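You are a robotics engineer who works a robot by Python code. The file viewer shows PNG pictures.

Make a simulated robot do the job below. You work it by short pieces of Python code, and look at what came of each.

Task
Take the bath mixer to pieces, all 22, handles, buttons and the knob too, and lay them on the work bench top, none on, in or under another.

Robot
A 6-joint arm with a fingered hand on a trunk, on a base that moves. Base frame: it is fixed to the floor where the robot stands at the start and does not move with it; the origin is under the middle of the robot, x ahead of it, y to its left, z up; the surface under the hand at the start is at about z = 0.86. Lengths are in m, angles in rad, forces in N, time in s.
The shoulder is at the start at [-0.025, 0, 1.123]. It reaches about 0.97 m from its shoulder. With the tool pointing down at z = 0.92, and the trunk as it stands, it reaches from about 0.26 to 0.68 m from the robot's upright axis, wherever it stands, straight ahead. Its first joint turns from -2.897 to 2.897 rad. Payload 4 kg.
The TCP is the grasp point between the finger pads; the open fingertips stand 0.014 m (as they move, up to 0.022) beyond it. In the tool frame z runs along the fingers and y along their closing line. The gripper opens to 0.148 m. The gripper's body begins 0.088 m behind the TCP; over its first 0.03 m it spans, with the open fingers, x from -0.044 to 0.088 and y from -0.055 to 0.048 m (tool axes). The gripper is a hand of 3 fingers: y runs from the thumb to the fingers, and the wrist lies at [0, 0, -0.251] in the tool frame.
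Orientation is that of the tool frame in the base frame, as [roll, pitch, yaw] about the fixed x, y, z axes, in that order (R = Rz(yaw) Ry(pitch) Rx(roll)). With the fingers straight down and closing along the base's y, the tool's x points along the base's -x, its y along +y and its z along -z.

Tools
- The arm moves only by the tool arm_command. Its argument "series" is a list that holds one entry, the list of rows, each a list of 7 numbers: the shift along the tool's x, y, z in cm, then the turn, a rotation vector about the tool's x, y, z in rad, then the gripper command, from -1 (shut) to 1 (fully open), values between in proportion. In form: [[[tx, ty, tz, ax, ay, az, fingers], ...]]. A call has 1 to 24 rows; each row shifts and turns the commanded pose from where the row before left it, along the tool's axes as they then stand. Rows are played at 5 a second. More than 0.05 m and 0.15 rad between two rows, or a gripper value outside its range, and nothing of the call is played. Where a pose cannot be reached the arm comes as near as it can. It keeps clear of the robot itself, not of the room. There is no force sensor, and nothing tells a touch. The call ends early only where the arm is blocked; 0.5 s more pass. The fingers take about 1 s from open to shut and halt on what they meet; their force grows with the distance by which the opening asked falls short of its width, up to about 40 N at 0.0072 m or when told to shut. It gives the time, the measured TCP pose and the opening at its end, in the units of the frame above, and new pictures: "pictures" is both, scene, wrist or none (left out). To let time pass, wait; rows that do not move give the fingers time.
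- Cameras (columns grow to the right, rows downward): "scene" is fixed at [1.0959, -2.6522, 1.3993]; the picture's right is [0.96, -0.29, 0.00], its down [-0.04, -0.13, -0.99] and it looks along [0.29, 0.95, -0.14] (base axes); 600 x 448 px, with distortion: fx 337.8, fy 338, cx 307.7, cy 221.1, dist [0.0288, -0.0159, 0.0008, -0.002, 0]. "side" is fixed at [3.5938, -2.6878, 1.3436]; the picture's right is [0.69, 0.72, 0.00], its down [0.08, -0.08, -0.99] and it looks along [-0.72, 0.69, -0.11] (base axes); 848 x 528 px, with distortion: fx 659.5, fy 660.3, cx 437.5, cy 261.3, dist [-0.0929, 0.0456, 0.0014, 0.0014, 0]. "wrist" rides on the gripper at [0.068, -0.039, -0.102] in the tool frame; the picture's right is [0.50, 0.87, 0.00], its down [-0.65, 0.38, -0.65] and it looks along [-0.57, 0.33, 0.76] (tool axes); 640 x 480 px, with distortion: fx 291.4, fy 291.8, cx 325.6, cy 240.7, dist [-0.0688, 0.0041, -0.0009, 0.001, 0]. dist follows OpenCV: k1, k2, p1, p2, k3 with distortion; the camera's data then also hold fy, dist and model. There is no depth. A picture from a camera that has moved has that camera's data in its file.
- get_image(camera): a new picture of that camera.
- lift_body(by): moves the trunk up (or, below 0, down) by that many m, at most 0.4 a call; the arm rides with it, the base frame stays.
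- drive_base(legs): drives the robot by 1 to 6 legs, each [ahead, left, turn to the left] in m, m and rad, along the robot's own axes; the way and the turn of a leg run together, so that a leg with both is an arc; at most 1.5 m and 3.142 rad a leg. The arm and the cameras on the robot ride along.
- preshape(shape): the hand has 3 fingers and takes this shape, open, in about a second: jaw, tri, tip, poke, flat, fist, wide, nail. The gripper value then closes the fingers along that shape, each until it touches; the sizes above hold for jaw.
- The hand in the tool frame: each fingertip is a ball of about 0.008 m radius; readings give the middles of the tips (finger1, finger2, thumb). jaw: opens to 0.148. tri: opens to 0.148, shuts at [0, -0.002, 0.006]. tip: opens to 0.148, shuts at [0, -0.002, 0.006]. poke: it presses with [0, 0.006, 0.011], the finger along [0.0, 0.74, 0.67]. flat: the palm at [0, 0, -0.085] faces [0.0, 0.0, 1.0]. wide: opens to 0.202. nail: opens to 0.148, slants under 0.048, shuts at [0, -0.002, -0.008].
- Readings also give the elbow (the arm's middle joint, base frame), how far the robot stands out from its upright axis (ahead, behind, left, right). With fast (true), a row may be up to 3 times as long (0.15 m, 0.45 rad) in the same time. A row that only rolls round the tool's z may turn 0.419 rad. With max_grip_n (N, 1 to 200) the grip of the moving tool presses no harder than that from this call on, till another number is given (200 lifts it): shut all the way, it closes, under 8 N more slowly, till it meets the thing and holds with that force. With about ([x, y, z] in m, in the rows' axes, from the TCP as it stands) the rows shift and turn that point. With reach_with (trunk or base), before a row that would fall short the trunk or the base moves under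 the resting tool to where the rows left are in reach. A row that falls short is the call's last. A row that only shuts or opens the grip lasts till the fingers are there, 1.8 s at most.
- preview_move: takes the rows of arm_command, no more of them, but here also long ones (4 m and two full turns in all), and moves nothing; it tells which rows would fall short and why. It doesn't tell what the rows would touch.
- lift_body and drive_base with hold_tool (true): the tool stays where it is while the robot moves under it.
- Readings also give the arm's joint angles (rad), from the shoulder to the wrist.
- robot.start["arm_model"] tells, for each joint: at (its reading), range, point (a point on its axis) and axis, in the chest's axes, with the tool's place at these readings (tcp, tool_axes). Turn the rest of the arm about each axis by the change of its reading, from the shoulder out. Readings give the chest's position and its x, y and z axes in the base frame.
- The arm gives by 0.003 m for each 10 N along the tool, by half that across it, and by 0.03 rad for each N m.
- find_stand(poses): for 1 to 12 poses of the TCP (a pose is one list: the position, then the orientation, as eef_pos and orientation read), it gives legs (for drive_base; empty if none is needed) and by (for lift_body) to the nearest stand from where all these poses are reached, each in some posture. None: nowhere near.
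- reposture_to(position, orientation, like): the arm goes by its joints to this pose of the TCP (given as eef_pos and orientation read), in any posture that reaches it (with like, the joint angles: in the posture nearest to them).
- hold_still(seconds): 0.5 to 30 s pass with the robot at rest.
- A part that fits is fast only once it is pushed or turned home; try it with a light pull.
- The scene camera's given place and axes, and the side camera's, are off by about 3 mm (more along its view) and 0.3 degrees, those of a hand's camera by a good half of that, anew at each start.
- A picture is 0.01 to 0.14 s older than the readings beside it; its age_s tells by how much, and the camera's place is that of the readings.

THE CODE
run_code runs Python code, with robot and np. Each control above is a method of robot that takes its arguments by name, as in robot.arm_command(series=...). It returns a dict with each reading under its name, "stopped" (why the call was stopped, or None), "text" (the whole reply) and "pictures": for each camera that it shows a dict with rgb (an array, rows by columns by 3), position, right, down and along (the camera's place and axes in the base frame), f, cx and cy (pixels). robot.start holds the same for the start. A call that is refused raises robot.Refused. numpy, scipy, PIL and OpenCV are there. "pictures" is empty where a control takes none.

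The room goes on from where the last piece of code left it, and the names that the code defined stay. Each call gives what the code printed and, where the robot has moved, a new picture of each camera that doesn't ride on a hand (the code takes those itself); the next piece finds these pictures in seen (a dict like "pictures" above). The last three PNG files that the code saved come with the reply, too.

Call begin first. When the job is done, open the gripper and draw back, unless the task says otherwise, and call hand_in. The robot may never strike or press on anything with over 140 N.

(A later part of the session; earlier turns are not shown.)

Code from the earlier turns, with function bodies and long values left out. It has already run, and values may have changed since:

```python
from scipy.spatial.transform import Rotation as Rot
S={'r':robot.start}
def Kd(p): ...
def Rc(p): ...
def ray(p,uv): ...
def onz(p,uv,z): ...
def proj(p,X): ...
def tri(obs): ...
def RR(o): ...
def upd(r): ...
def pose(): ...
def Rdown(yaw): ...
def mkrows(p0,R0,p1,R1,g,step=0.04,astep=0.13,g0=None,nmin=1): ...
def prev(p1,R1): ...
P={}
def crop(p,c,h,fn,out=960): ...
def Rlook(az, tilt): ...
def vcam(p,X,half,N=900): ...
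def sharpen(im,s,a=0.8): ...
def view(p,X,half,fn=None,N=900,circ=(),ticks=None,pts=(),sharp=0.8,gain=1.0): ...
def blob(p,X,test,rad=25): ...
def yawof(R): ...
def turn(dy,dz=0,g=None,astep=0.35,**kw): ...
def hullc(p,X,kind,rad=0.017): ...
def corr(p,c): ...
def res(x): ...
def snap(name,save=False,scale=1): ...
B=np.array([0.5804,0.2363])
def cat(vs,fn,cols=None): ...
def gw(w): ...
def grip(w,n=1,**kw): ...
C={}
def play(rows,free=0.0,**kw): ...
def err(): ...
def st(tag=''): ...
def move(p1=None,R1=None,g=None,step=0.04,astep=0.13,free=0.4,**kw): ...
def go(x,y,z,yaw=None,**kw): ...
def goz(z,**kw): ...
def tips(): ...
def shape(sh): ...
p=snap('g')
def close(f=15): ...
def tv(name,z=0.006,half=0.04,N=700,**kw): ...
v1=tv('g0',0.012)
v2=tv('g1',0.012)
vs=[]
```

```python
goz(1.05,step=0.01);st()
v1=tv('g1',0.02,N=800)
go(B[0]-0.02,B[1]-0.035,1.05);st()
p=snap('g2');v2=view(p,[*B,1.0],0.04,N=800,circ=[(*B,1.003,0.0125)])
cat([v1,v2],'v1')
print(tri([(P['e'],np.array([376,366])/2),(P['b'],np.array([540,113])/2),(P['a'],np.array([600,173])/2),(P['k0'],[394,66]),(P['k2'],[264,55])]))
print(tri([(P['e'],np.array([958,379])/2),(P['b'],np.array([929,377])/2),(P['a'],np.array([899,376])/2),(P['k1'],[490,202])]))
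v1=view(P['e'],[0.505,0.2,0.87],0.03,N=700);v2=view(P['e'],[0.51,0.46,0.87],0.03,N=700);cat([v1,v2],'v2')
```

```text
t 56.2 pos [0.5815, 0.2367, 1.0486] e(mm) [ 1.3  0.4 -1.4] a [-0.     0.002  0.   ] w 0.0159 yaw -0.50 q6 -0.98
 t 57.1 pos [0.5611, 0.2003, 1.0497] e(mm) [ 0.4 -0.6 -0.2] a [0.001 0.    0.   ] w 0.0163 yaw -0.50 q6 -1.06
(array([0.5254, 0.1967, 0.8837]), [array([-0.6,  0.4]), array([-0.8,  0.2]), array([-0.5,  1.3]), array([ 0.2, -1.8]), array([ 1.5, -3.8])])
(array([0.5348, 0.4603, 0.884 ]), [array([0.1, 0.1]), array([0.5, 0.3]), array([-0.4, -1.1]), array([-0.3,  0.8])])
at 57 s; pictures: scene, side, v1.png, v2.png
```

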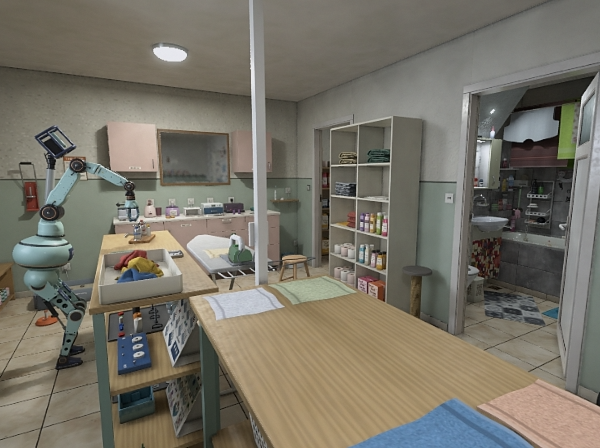

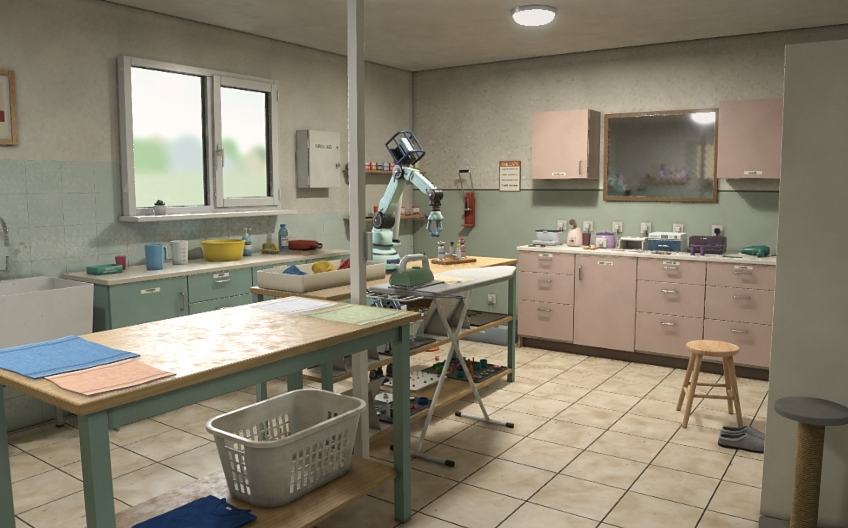

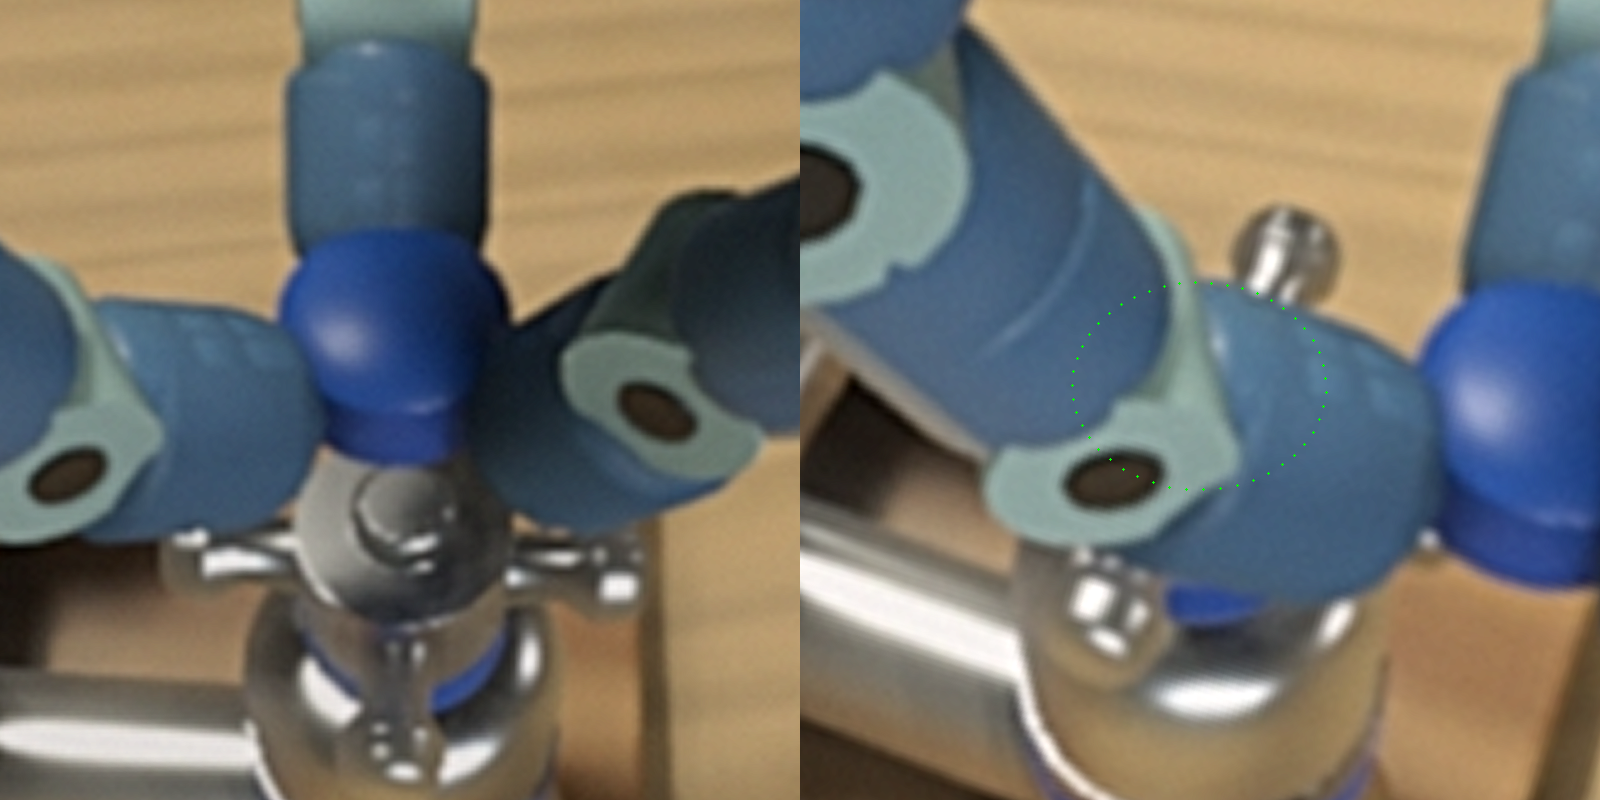

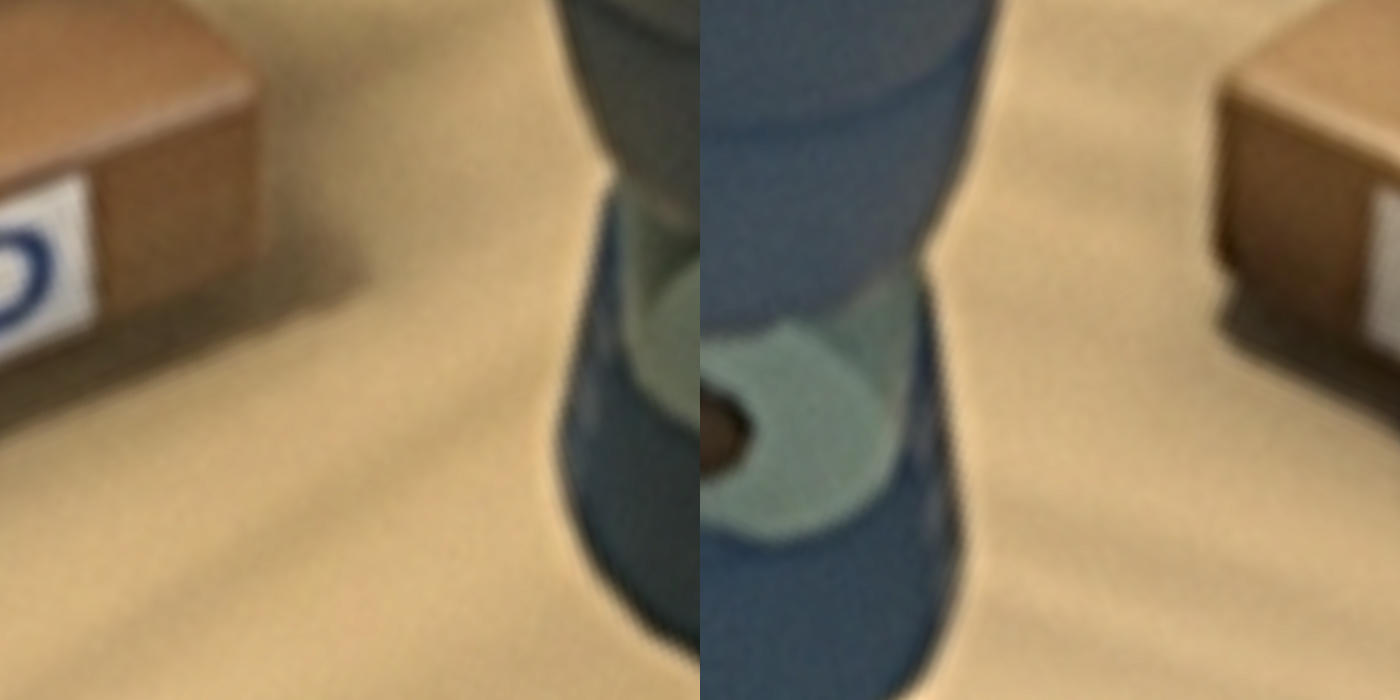

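```python
nn=np.array([np.cos(0.212),np.sin(0.212)]);tt=np.array([-nn[1],nn[0]])
def slot(n,t): return nn*n+tt*t
def down_to_touch(z0,zmin,dz=0.0015,thr=1.6):
    goz(z0,step=0.015,free=0.3);st()
    while C['p'][2]>zmin:
        goz(C['p'][2]-dz);e=err()[0][2];print('   cmd %.4f meas %.4f e %.1f w %.4f tipz'%(C['p'][2],S['r']['eef_pos'][2],e,S['r']['gripper_width']),tips()[:,2])
        if e>thr: return True
    return False
s_=slot(0.47,-0.24);print(s_)
go(0.52,0.1,1.05);go(*s_,0.93,-0.9);st()
down_to_touch(0.884,0.868)
tv('g',0.01,fn='v1');
```

```text
[ 0.51   -0.1357]
 t 60.5 pos [0.5104, -0.1384, 0.9289] e(mm) [ 0.3 -1.6 -0.7] a [-0.003 -0.     0.003] w 0.017 yaw -0.90 q6 -1.40
 t 61.6 pos [0.5116, -0.1369, 0.8845] e(mm) [ 1.  -0.1  0.3] a [-0.002 -0.     0.002] w 0.017 yaw -0.90 q6 -1.40
   cmd 0.8827 meas 0.8835 e 0.8 w 0.0170 tipz [0.8787 0.8767 0.8789]
   cmd 0.8812 meas 0.8826 e 1.4 w 0.0170 tipz [0.8778 0.8758 0.878 ]
   cmd 0.8797 meas 0.8796 e -0.1 w 0.0170 tipz [0.8748 0.8728 0.875 ]
   cmd 0.8782 meas 0.8784 e 0.2 w 0.0170 tipz [0.8736 0.8716 0.8738]
   cmd 0.8767 meas 0.8773 e 0.6 w 0.0171 tipz [0.8728 0.8705 0.8727]
   cmd 0.8752 meas 0.8755 e 0.3 w 0.0172 tipz [0.8711 0.8687 0.8709]
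   cmd 0.8737 meas 0.8751 e 1.4 w 0.0176 tipz [0.8707 0.8684 0.8705]
   cmd 0.8722 meas 0.8756 e 3.4 w 0.0180 tipz [0.8712 0.8689 0.8711]
at 66 s; pictures: scene, side, v1.png
```

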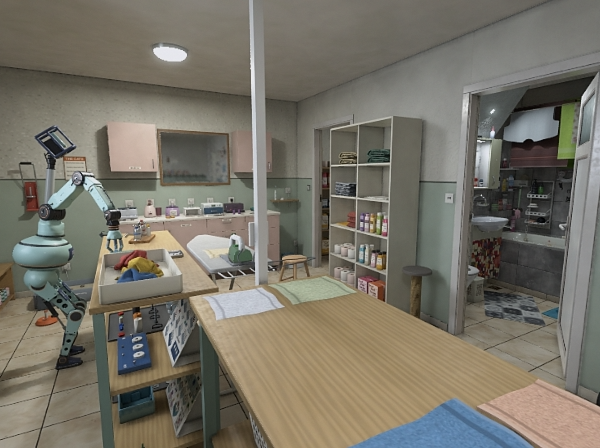

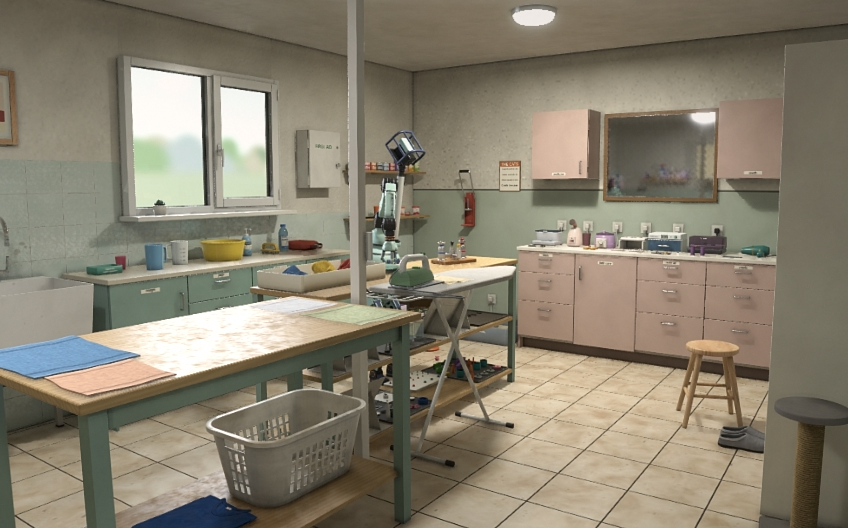

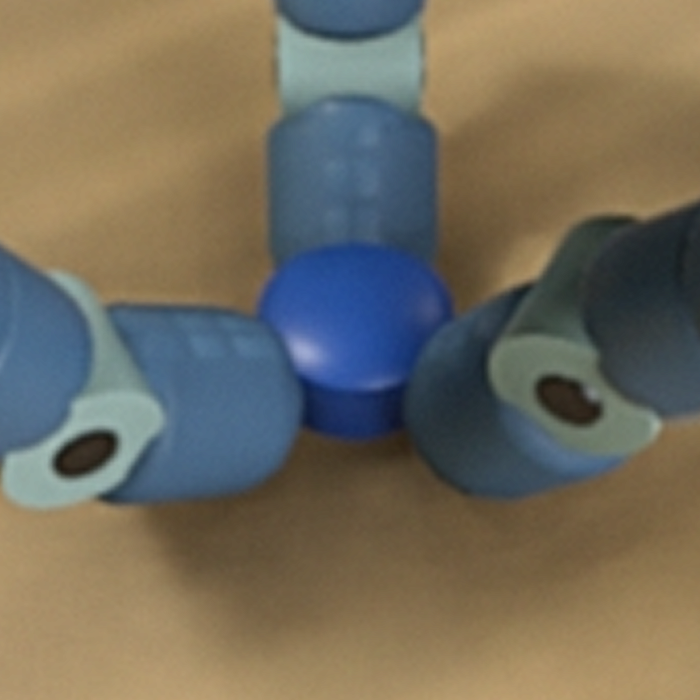

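```python
ZB=0.8615
def release(w0,w1,n=4):
    rows=[[0,0,0,0,0,0,gw(w)] for w in np.linspace(w0,w1,n)]
    play(rows+[rows[-1]]);st('released')
goz(0.8765);release(0.018,0.042)
goz(0.93,step=0.015)
p=snap('g');v1=view(p,[*s_,0.868],0.05,N=700)
PL={'blue button':s_.copy()}
goz(1.05);go(*B,1.06,-0.5);grip(0.07);go(*B,1.04);st()
p=snap('h1');v2=view(p,[*B,0.995],0.04,N=700,circ=[(*B,1.003,0.0125)])
cat([v1,v2],'v1')
```

```text
released t 69.1 pos [0.5113, -0.1349, 0.8781] e(mm) [0.7 1.9 1.6] a [-0.003 -0.     0.001] w 0.0405 yaw -0.90 q6 -1.40
 t 75.4 pos [0.584, 0.2363, 1.0406] e(mm) [2.2 0.  0.4] a [ 0.001 -0.003 -0.002] w 0.0685 yaw -0.50 q6 -0.98
at 75 s; pictures: scene, side, v1.png
```

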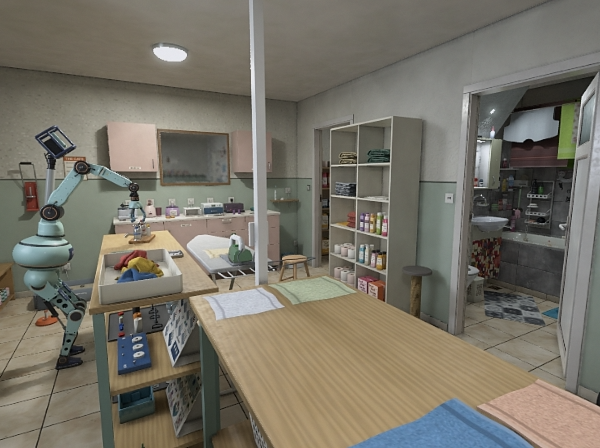

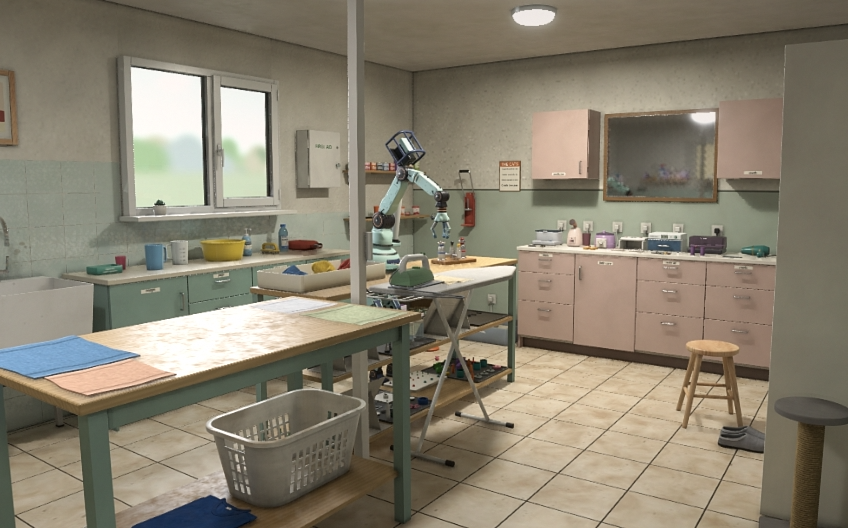

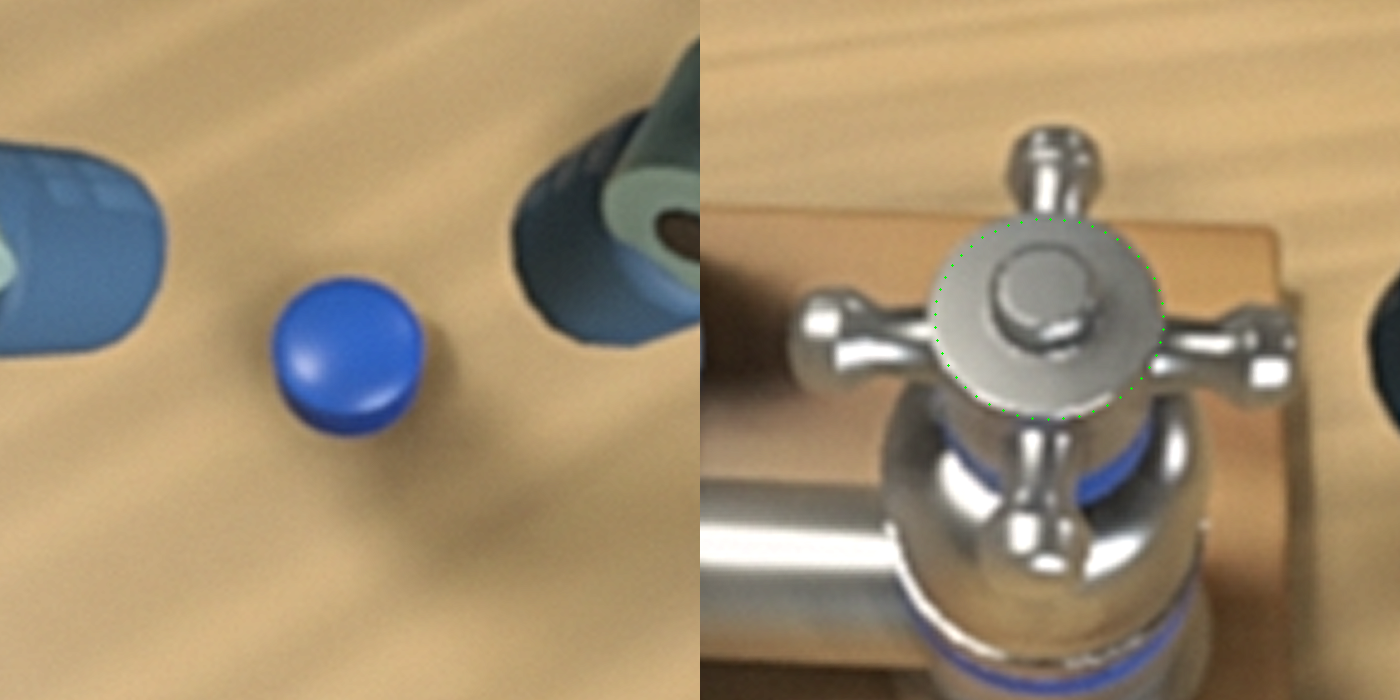

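```python
q=onz(v2,[[353,172],[132,338],[550,358],[343,538]],0.996);print(q,q.mean(0));d=q[:,:2]-q.mean(0)[:2];print(np.degrees(np.arctan2(d[:,1],d[:,0])),np.linalg.norm(d,axis=1))
print(onz(v2,[347,316],1.003))
a=np.mean((np.arctan2(d[:,1],d[:,0])+np.pi/4)%(np.pi/2)-np.pi/4);print(a)
ga=a+np.pi/4;yaw=ga-np.radians(30)
G=B+0.0075*np.array([np.cos(ga),np.sin(ga)])
go(*G,1.035,yaw);st();grip(0.075)
go(*G,1.02);st()
go(*G,1.001,step=0.01);st();print(tips())
p=snap('g');view(p,[*B,0.995],0.055,'v1',pts=list(tips()));
```

```text
[[0.6042 0.2361 0.996 ]
 [0.5811 0.2611 0.996 ]
 [0.579  0.2136 0.996 ]
 [0.5573 0.2368 0.996 ]] [0.5804 0.2369 0.996 ]
[  -1.888    88.2814  -93.3721 -179.6844] [0.0238 0.0242 0.0233 0.0231]
[0.5804 0.2366 1.003 ]
-0.029073695813664813
 t 77.0 pos [0.5855, 0.2424, 1.0355] e(mm) [-0.2  0.6  0.3] a [0.002 0.003 0.002] w 0.0685 yaw 0.23 q6 -1.71
 t 78.4 pos [0.5846, 0.2416, 1.0207] e(mm) [-0.8  0.1  0.4] a [ 0.001  0.003 -0.002] w 0.0746 yaw 0.23 q6 -1.71
 t 79.1 pos [0.5856, 0.2404, 0.9999] e(mm) [-0.2 -0.6 -0.7] a [ 0.    -0.002 -0.001] w 0.0746 yaw 0.23 q6 -1.71
[[0.543  0.2523 0.9933]
 [0.6201 0.2716 0.994 ]
 [0.5956 0.1965 0.9933]]
at 79 s; pictures: scene, side, v1.png
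```

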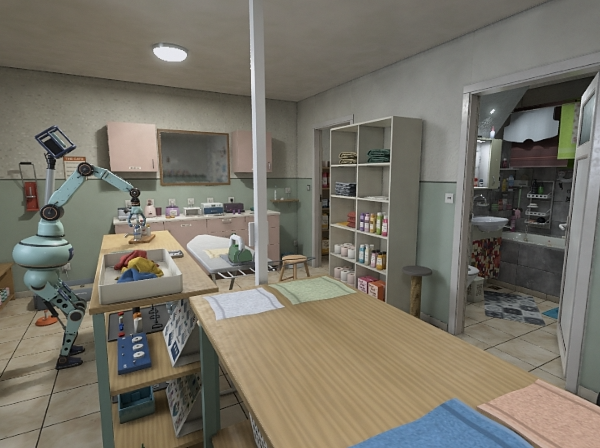

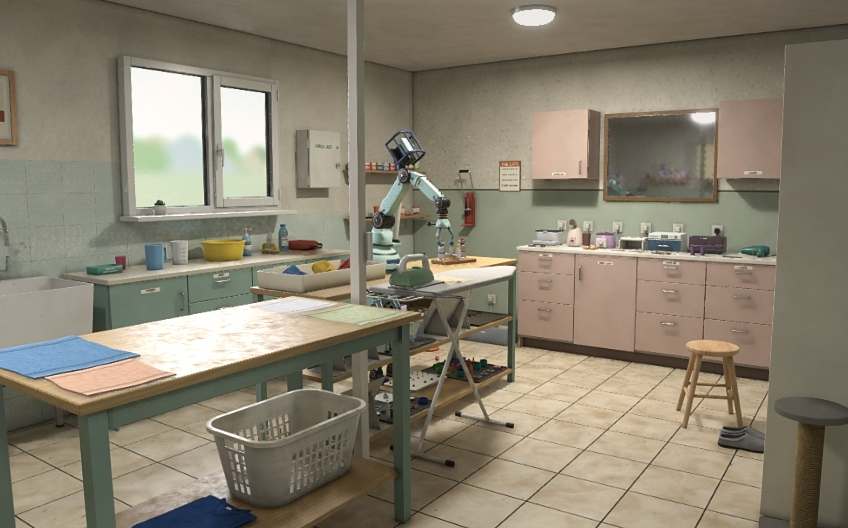

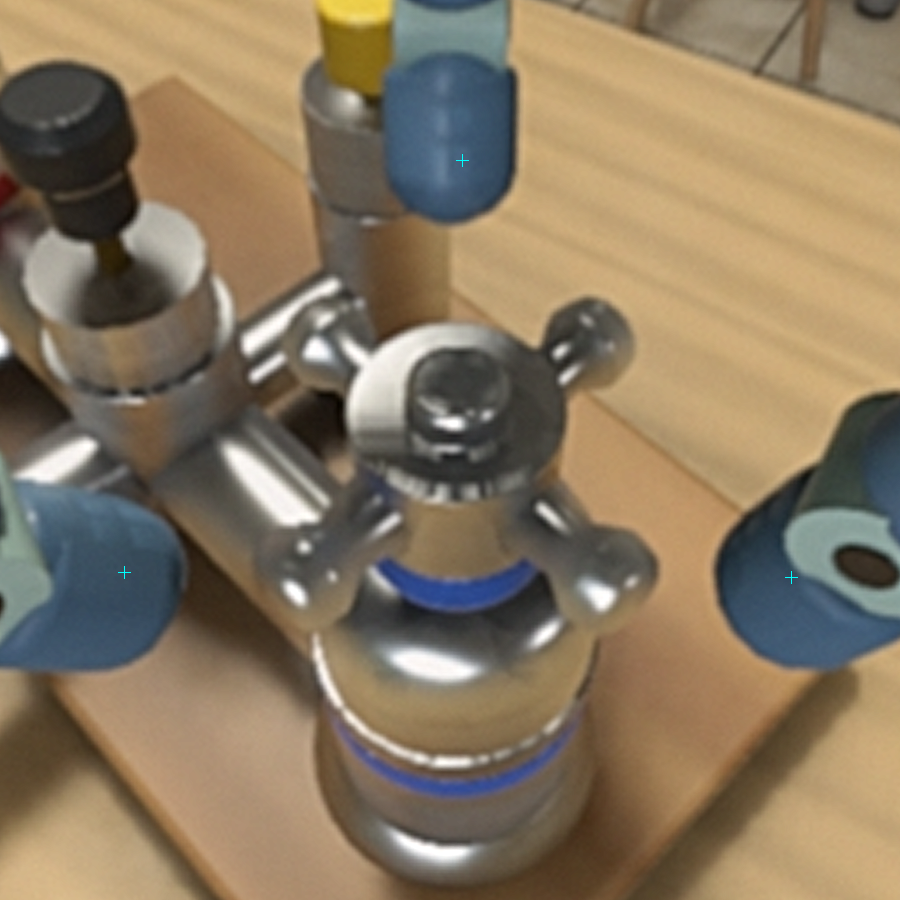

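```python
release(0.07,0.045,4)
v1=tv('g',0.008,0.045)
close(15)
v2=tv('g',0.008,0.045)
cat([v1,v2],'v1')
```

```text
released t 81.4 pos [0.5869, 0.2411, 1.0015] e(mm) [1.1 0.1 0.9] a [ 0.001 -0.004  0.001] w 0.0363 yaw 0.23 q6 -1.71
closed t 82.1 pos [0.587, 0.2407, 1.001] e(mm) [ 1.2 -0.3  0.4] a [-0.001 -0.003  0.001] w 0.0342 yaw 0.23 q6 -1.71
  tips [[16.6, 11.2, 4.2], [-13.8, 8.2, 3.1], [-0.1, -22.2, 4.2]]
at 82 s; pictures: scene, side, v1.png
```

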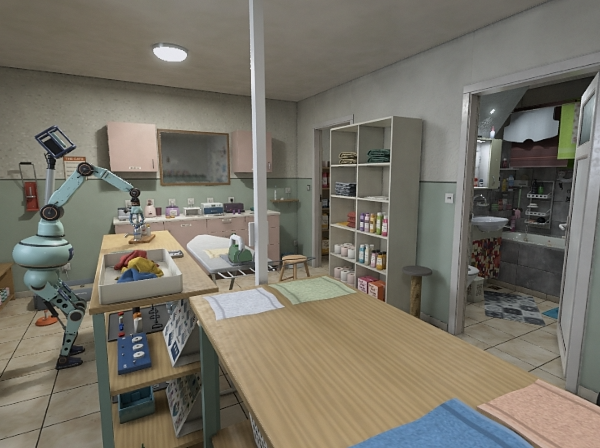

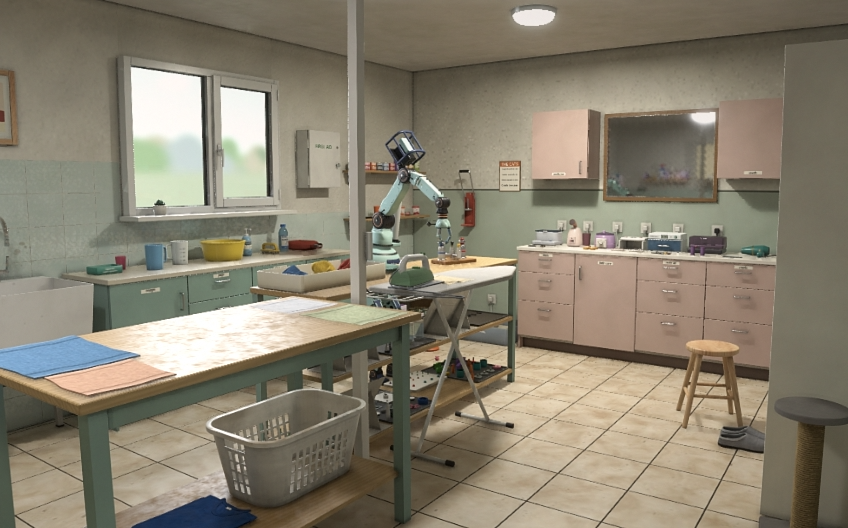

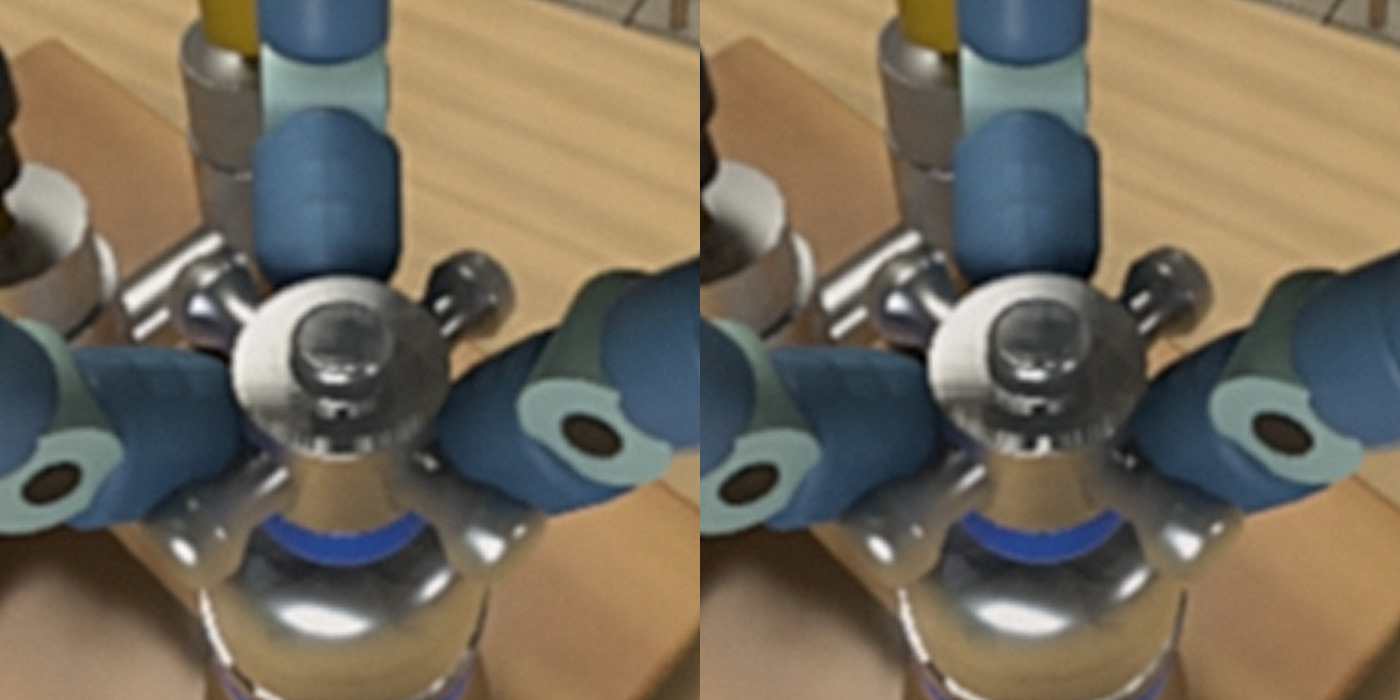

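```python
def pull(n,dz=0.002,maxlag=5,pics=(),z=0.012,half=0.045,N=600):
    vs=[]
    for i in range(n):
        goz(C['p'][2]+dz);e=err()[0];print('  cmd %.4f e'%C['p'][2],np.round(e,1),'w',S['r']['gripper_width'],np.round(np.array(S['r']['fingertips'])*1000,1).tolist())
        if i in pics or e[2]<-maxlag: vs.append(tv('g',z,half,N=N))
        if e[2]<-maxlag: break
    if vs: cat(vs,'v1',min(3,len(vs)))
pull(4,pics=(1,2,3))
```

```text
cmd 1.0026 e [-0.3  0.6 -1.6] w 0.0319 [[16.7, 10.6, 3.7], [-10.2, 5.7, 0.4], [0.8, -21.1, 4.0]]
  cmd 1.0046 e [ 0.4  1.1 -2.2] w 0.0311 [[16.5, 9.7, 3.8], [-10.2, 5.7, 0.4], [0.8, -21.1, 4.0]]
  cmd 1.0066 e [ 0.2  1.4 -3.4] w 0.0307 [[16.5, 9.7, 3.8], [-10.2, 5.7, 0.4], [0.0, -22.7, 5.3]]
  cmd 1.0086 e [-0.2  0.6 -3.7] w 0.0307 [[16.6, 10.5, 4.7], [-10.2, 5.7, 0.4], [0.0, -22.7, 5.3]]
at 85 s; pictures: scene, side, v1.png
```

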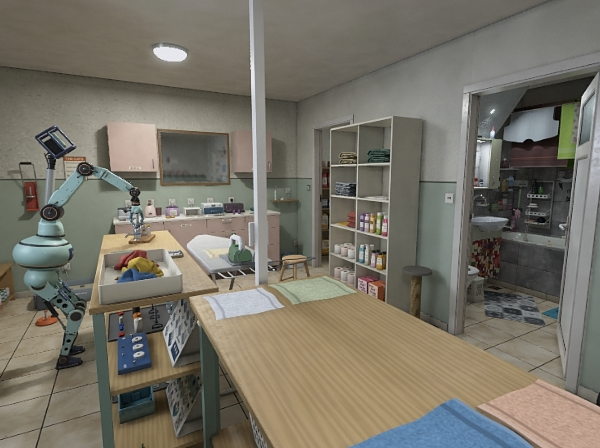

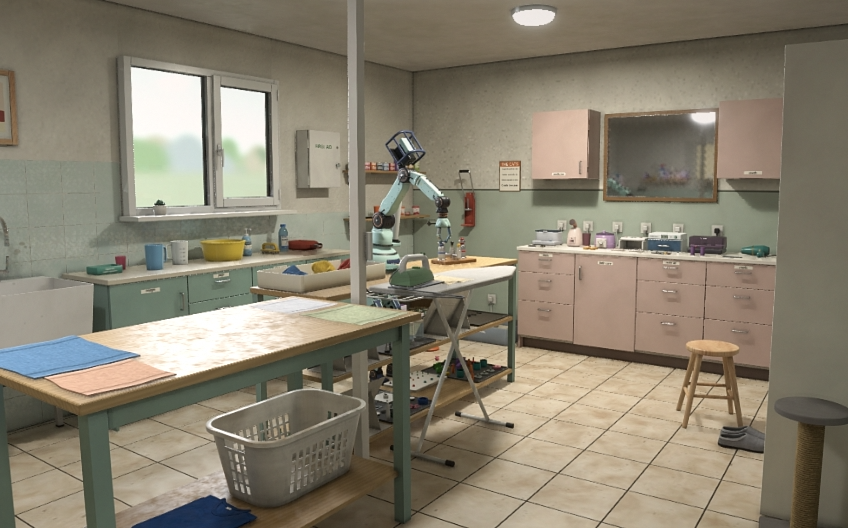

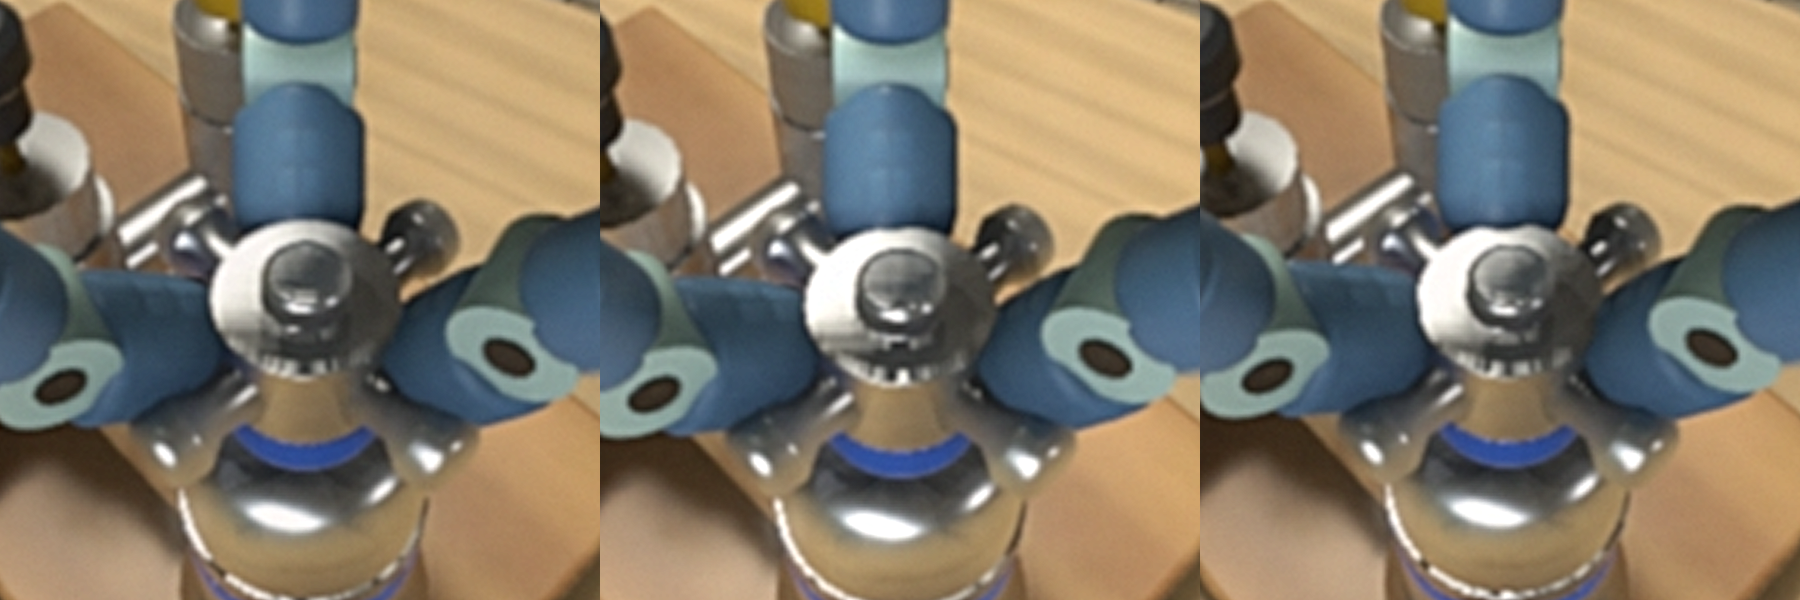

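```python
goz(1.004);release(0.03,0.055,3);goz(0.996);st()
close(35)
v0=tv('g',0.006,0.06,N=600)
pull(6,pics=(1,3,5),maxlag=8,z=0.006,half=0.06)
cat([v0],'v0')
```

```text
released t 87.3 pos [0.5849, 0.2421, 1.0038] e(mm) [-0.9  1.1 -0.2] a [ 0.    -0.002 -0.001] w 0.0551 yaw 0.23 q6 -1.71
 t 88.0 pos [0.5848, 0.2413, 0.9961] e(mm) [-1.   0.3  0.1] a [ 0.    -0.002 -0.001] w 0.055 yaw 0.23 q6 -1.71
closed t 89.3 pos [0.5853, 0.2404, 0.9967] e(mm) [-0.5 -0.6  0.7] a [ 0.001 -0.004  0.001] w 0.0273 yaw 0.23 q6 -1.71
  tips [[17.7, 11.4, 6.3], [-17.4, 10.0, 5.8], [-0.7, -24.6, 6.7]]
  cmd 0.9980 e [0.8 0.9 0.6] w 0.0187 [[17.8, 11.5, 7.2], [-10.4, 4.8, 6.9], [-0.4, -21.2, 7.7]]
  cmd 1.0000 e [ 1.   1.1 -3.8] w 0.0196 [[9.7, 12.5, 4.1], [-6.3, 4.8, 3.8], [0.2, -19.7, 5.4]]
  cmd 1.0020 e [0.8 0.8 0.7] w 0.0198 [[11.3, 11.5, 4.3], [-5.9, 5.0, 3.8], [0.0, -20.7, 6.1]]
  cmd 1.0040 e [1.5 0.8 1.6] w 0.0198 [[11.8, 11.2, 3.8], [-5.9, 5.0, 3.8], [0.0, -20.7, 6.1]]
  cmd 1.0060 e [-0.1  1.7  0.2] w 0.0197 [[14.1, 9.5, 4.9], [-1.6, 4.2, 2.5], [0.0, -20.7, 6.1]]
  cmd 1.0080 e [-0.4  0.9  1.2] w 0.0201 [[15.8, 7.7, 4.6], [-2.8, 2.8, 2.1], [0.0, -22.0, 6.2]]
at 94 s; pictures: scene, side, v1.png, v0.png
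```

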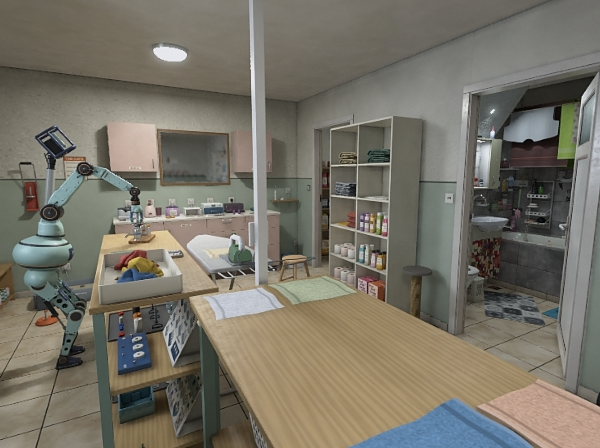

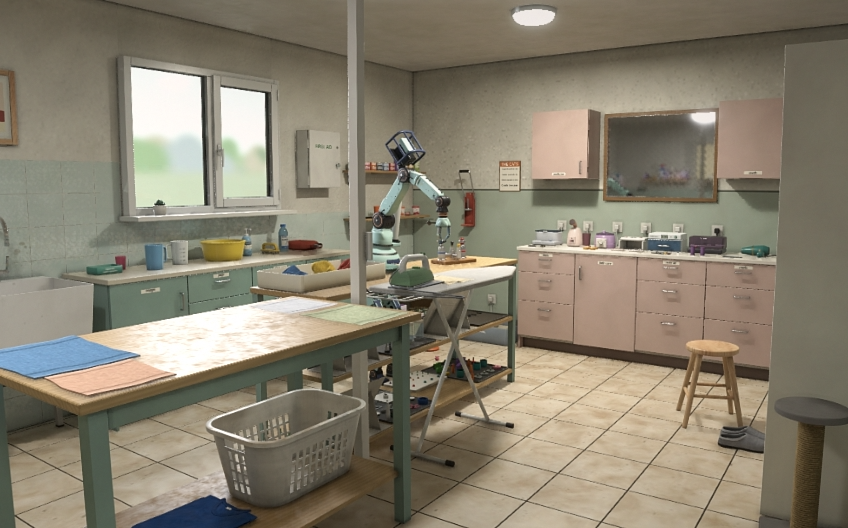

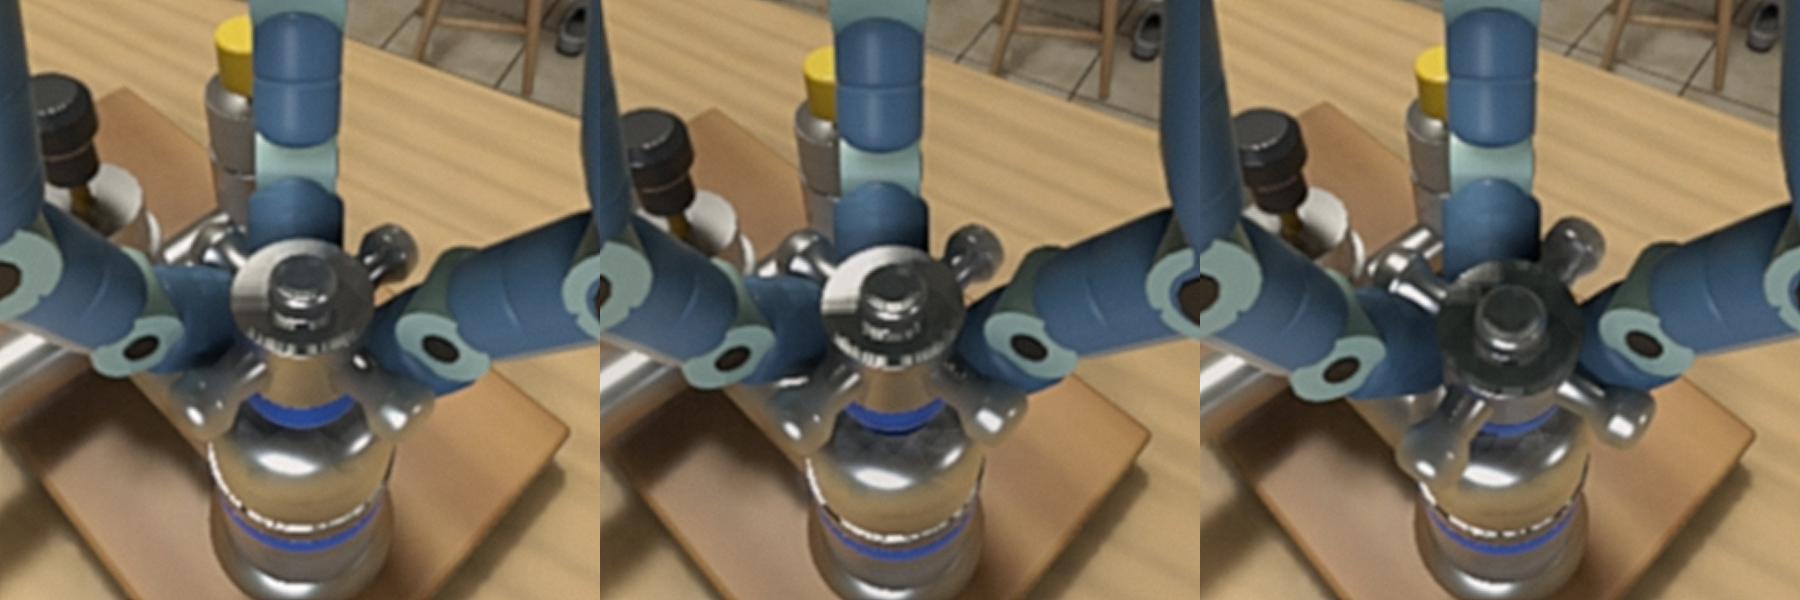

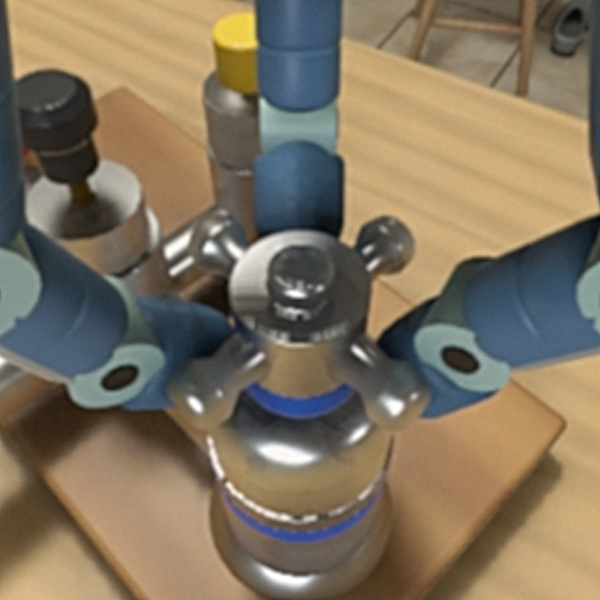

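```python
close(10)
v1=tv('g',0.006,0.05,N=600)
upd(robot.hold_still(seconds=1.0));st();print(S['r']['fingertips'])
v2=tv('g',0.006,0.05,N=600)
cat([v1,v2],'v1')
```

```text
closed t 95.2 pos [0.5866, 0.2426, 1.009] e(mm) [0.8 1.6 1. ] a [-0.    -0.001 -0.001] w 0.0204 yaw 0.23 q6 -1.71
  tips [[14.7, 9.7, 6.6], [-7.0, -0.1, 2.7], [0.0, -22.0, 6.2]]
 t 96.2 pos [0.5868, 0.2427, 1.009] e(mm) [1.  1.7 1. ] a [ 0.    -0.003 -0.001] w 0.0196 yaw 0.23 q6 -1.71
[[0.0158, 0.0107, 0.0054], [-0.0079, 0.0012, 0.0048], [0.0, -0.022, 0.0062]]
at 96 s; pictures: scene, side, v1.png
```

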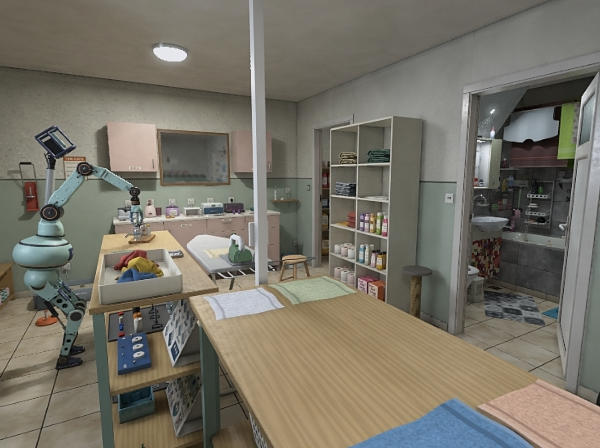

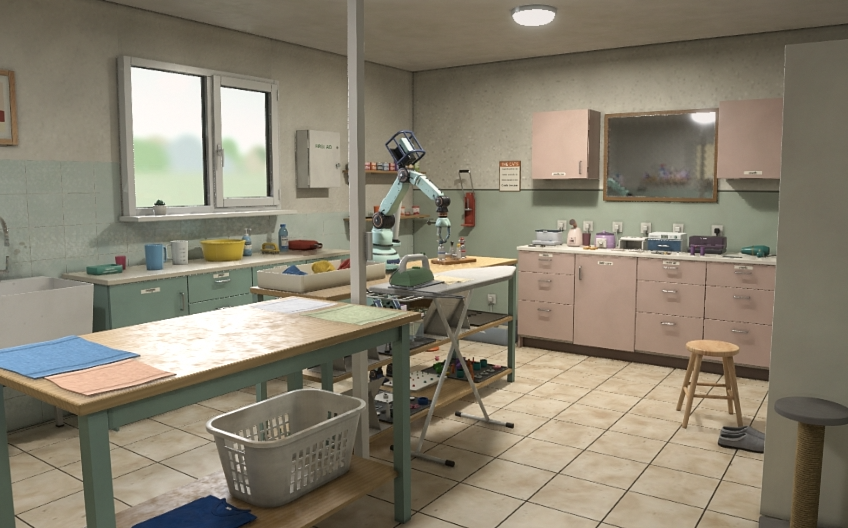

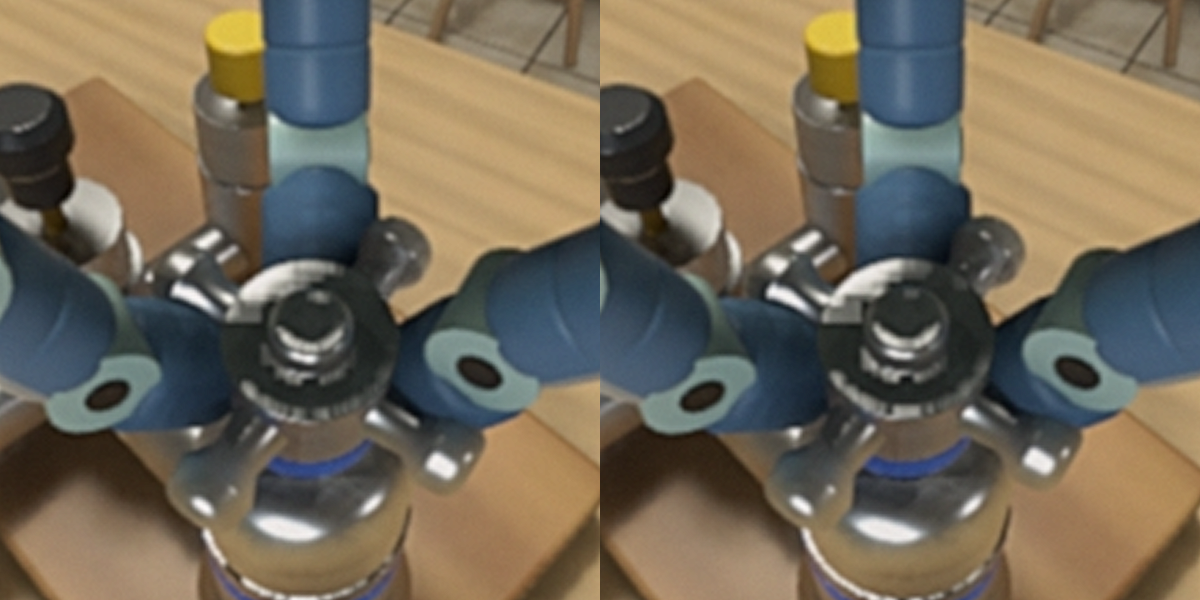

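```python
pull(6,dz=0.003,pics=(1,3,5),z=0.012,half=0.05)
```

```text
cmd 1.0110 e [-0.9  0.4  0.9] w 0.0196 [[15.8, 10.7, 5.4], [-7.9, 1.2, 4.8], [0.0, -22.0, 6.2]]
  cmd 1.0140 e [-1.5  1.9  0.7] w 0.0201 [[15.8, 10.7, 5.4], [-6.3, 3.7, 3.4], [0.0, -22.0, 6.2]]
  cmd 1.0170 e [-0.4 -0.   1.4] w 0.0192 [[16.3, 11.3, 6.0], [-6.1, 2.7, 4.2], [0.1, -20.5, 5.9]]
  cmd 1.0200 e [-0.3  0.8  1.2] w 0.019 [[16.3, 11.3, 6.0], [-6.2, 3.8, 4.8], [0.1, -20.5, 5.9]]
  cmd 1.0230 e [-0.6  0.4  0.9] w 0.019 [[16.3, 11.3, 6.0], [-6.2, 3.8, 4.8], [0.1, -20.5, 5.9]]
  cmd 1.0260 e [-0.8  0.5  1. ] w 0.019 [[16.3, 11.3, 6.0], [-6.2, 3.8, 4.8], [0.1, -20.5, 5.9]]
at 100 s; pictures: scene, side, v1.png
```

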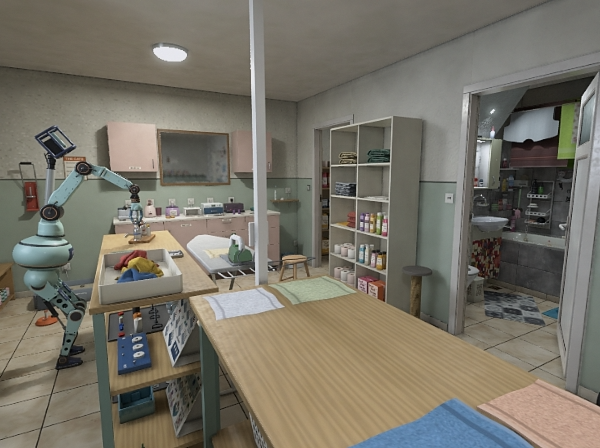

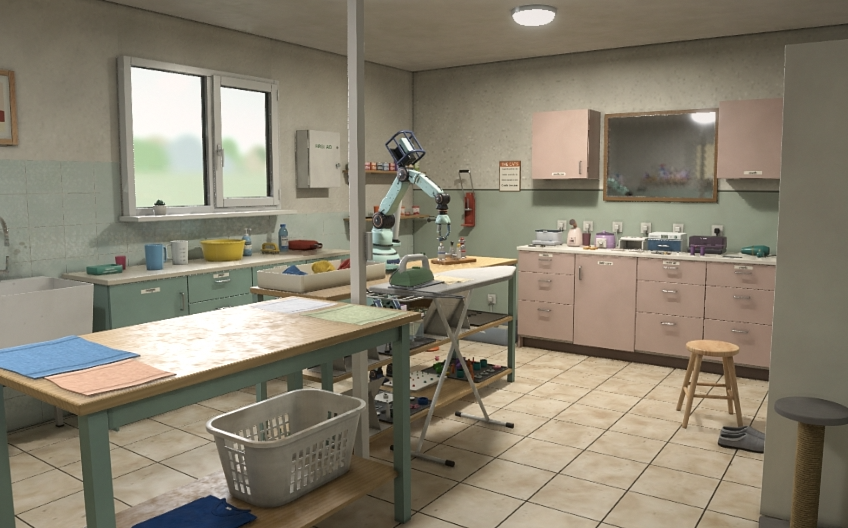

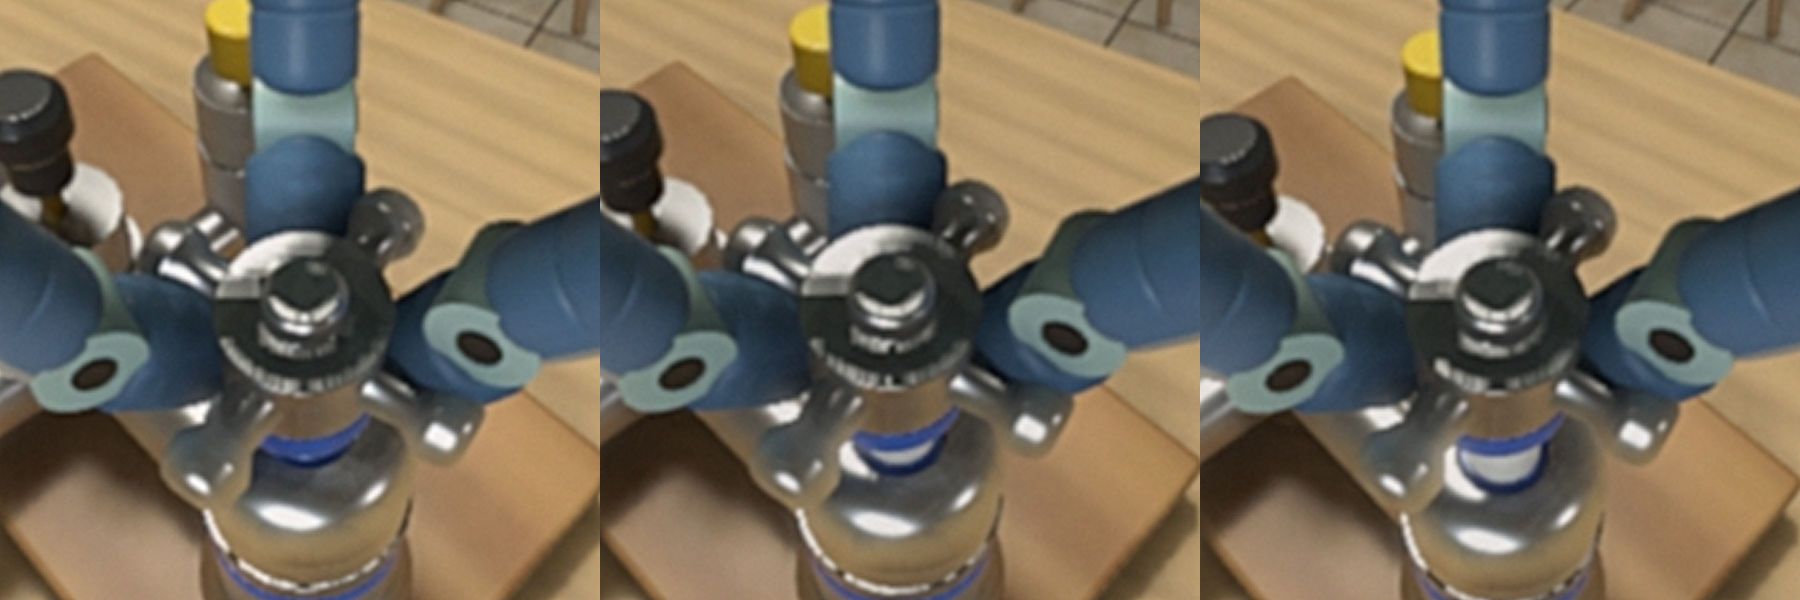

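```python
goz(1.05,step=0.008)
s_=slot(0.56,-0.24)
go(0.58,0.1,1.05,step=0.025);go(*s_,0.93,-0.5,step=0.025);st()
v1=tv('g',0.012,0.05,N=600)
down_to_touch(0.887,0.872)
v2=tv('g',0.012,0.05,N=600)
cat([v1,v2],'v1')
```

```text
t 105.0 pos [0.5957, -0.1162, 0.9306] e(mm) [-1.4  0.4  0.4] a [-0.003  0.002 -0.   ] w 0.0188 yaw -0.50 q6 -1.64
 t 106.0 pos [0.5974, -0.1165, 0.887] e(mm) [ 0.2  0.  -0. ] a [-0.002  0.001 -0.   ] w 0.019 yaw -0.50 q6 -1.65
   cmd 0.8855 meas 0.8853 e -0.2 w 0.0190 tipz [0.8792 0.8805 0.8795]
   cmd 0.8840 meas 0.8836 e -0.4 w 0.0190 tipz [0.8775 0.8788 0.8778]
   cmd 0.8825 meas 0.8819 e -0.6 w 0.0190 tipz [0.8758 0.8771 0.8761]
   cmd 0.8810 meas 0.8802 e -0.8 w 0.0190 tipz [0.8741 0.8754 0.8744]
   cmd 0.8795 meas 0.8800 e 0.5 w 0.0190 tipz [0.8739 0.8752 0.8742]
   cmd 0.8780 meas 0.8788 e 0.8 w 0.0192 tipz [0.8727 0.8752 0.873 ]
   cmd 0.8765 meas 0.8790 e 2.5 w 0.0193 tipz [0.873  0.875  0.8733]
at 110 s; pictures: scene, side, v1.png
```

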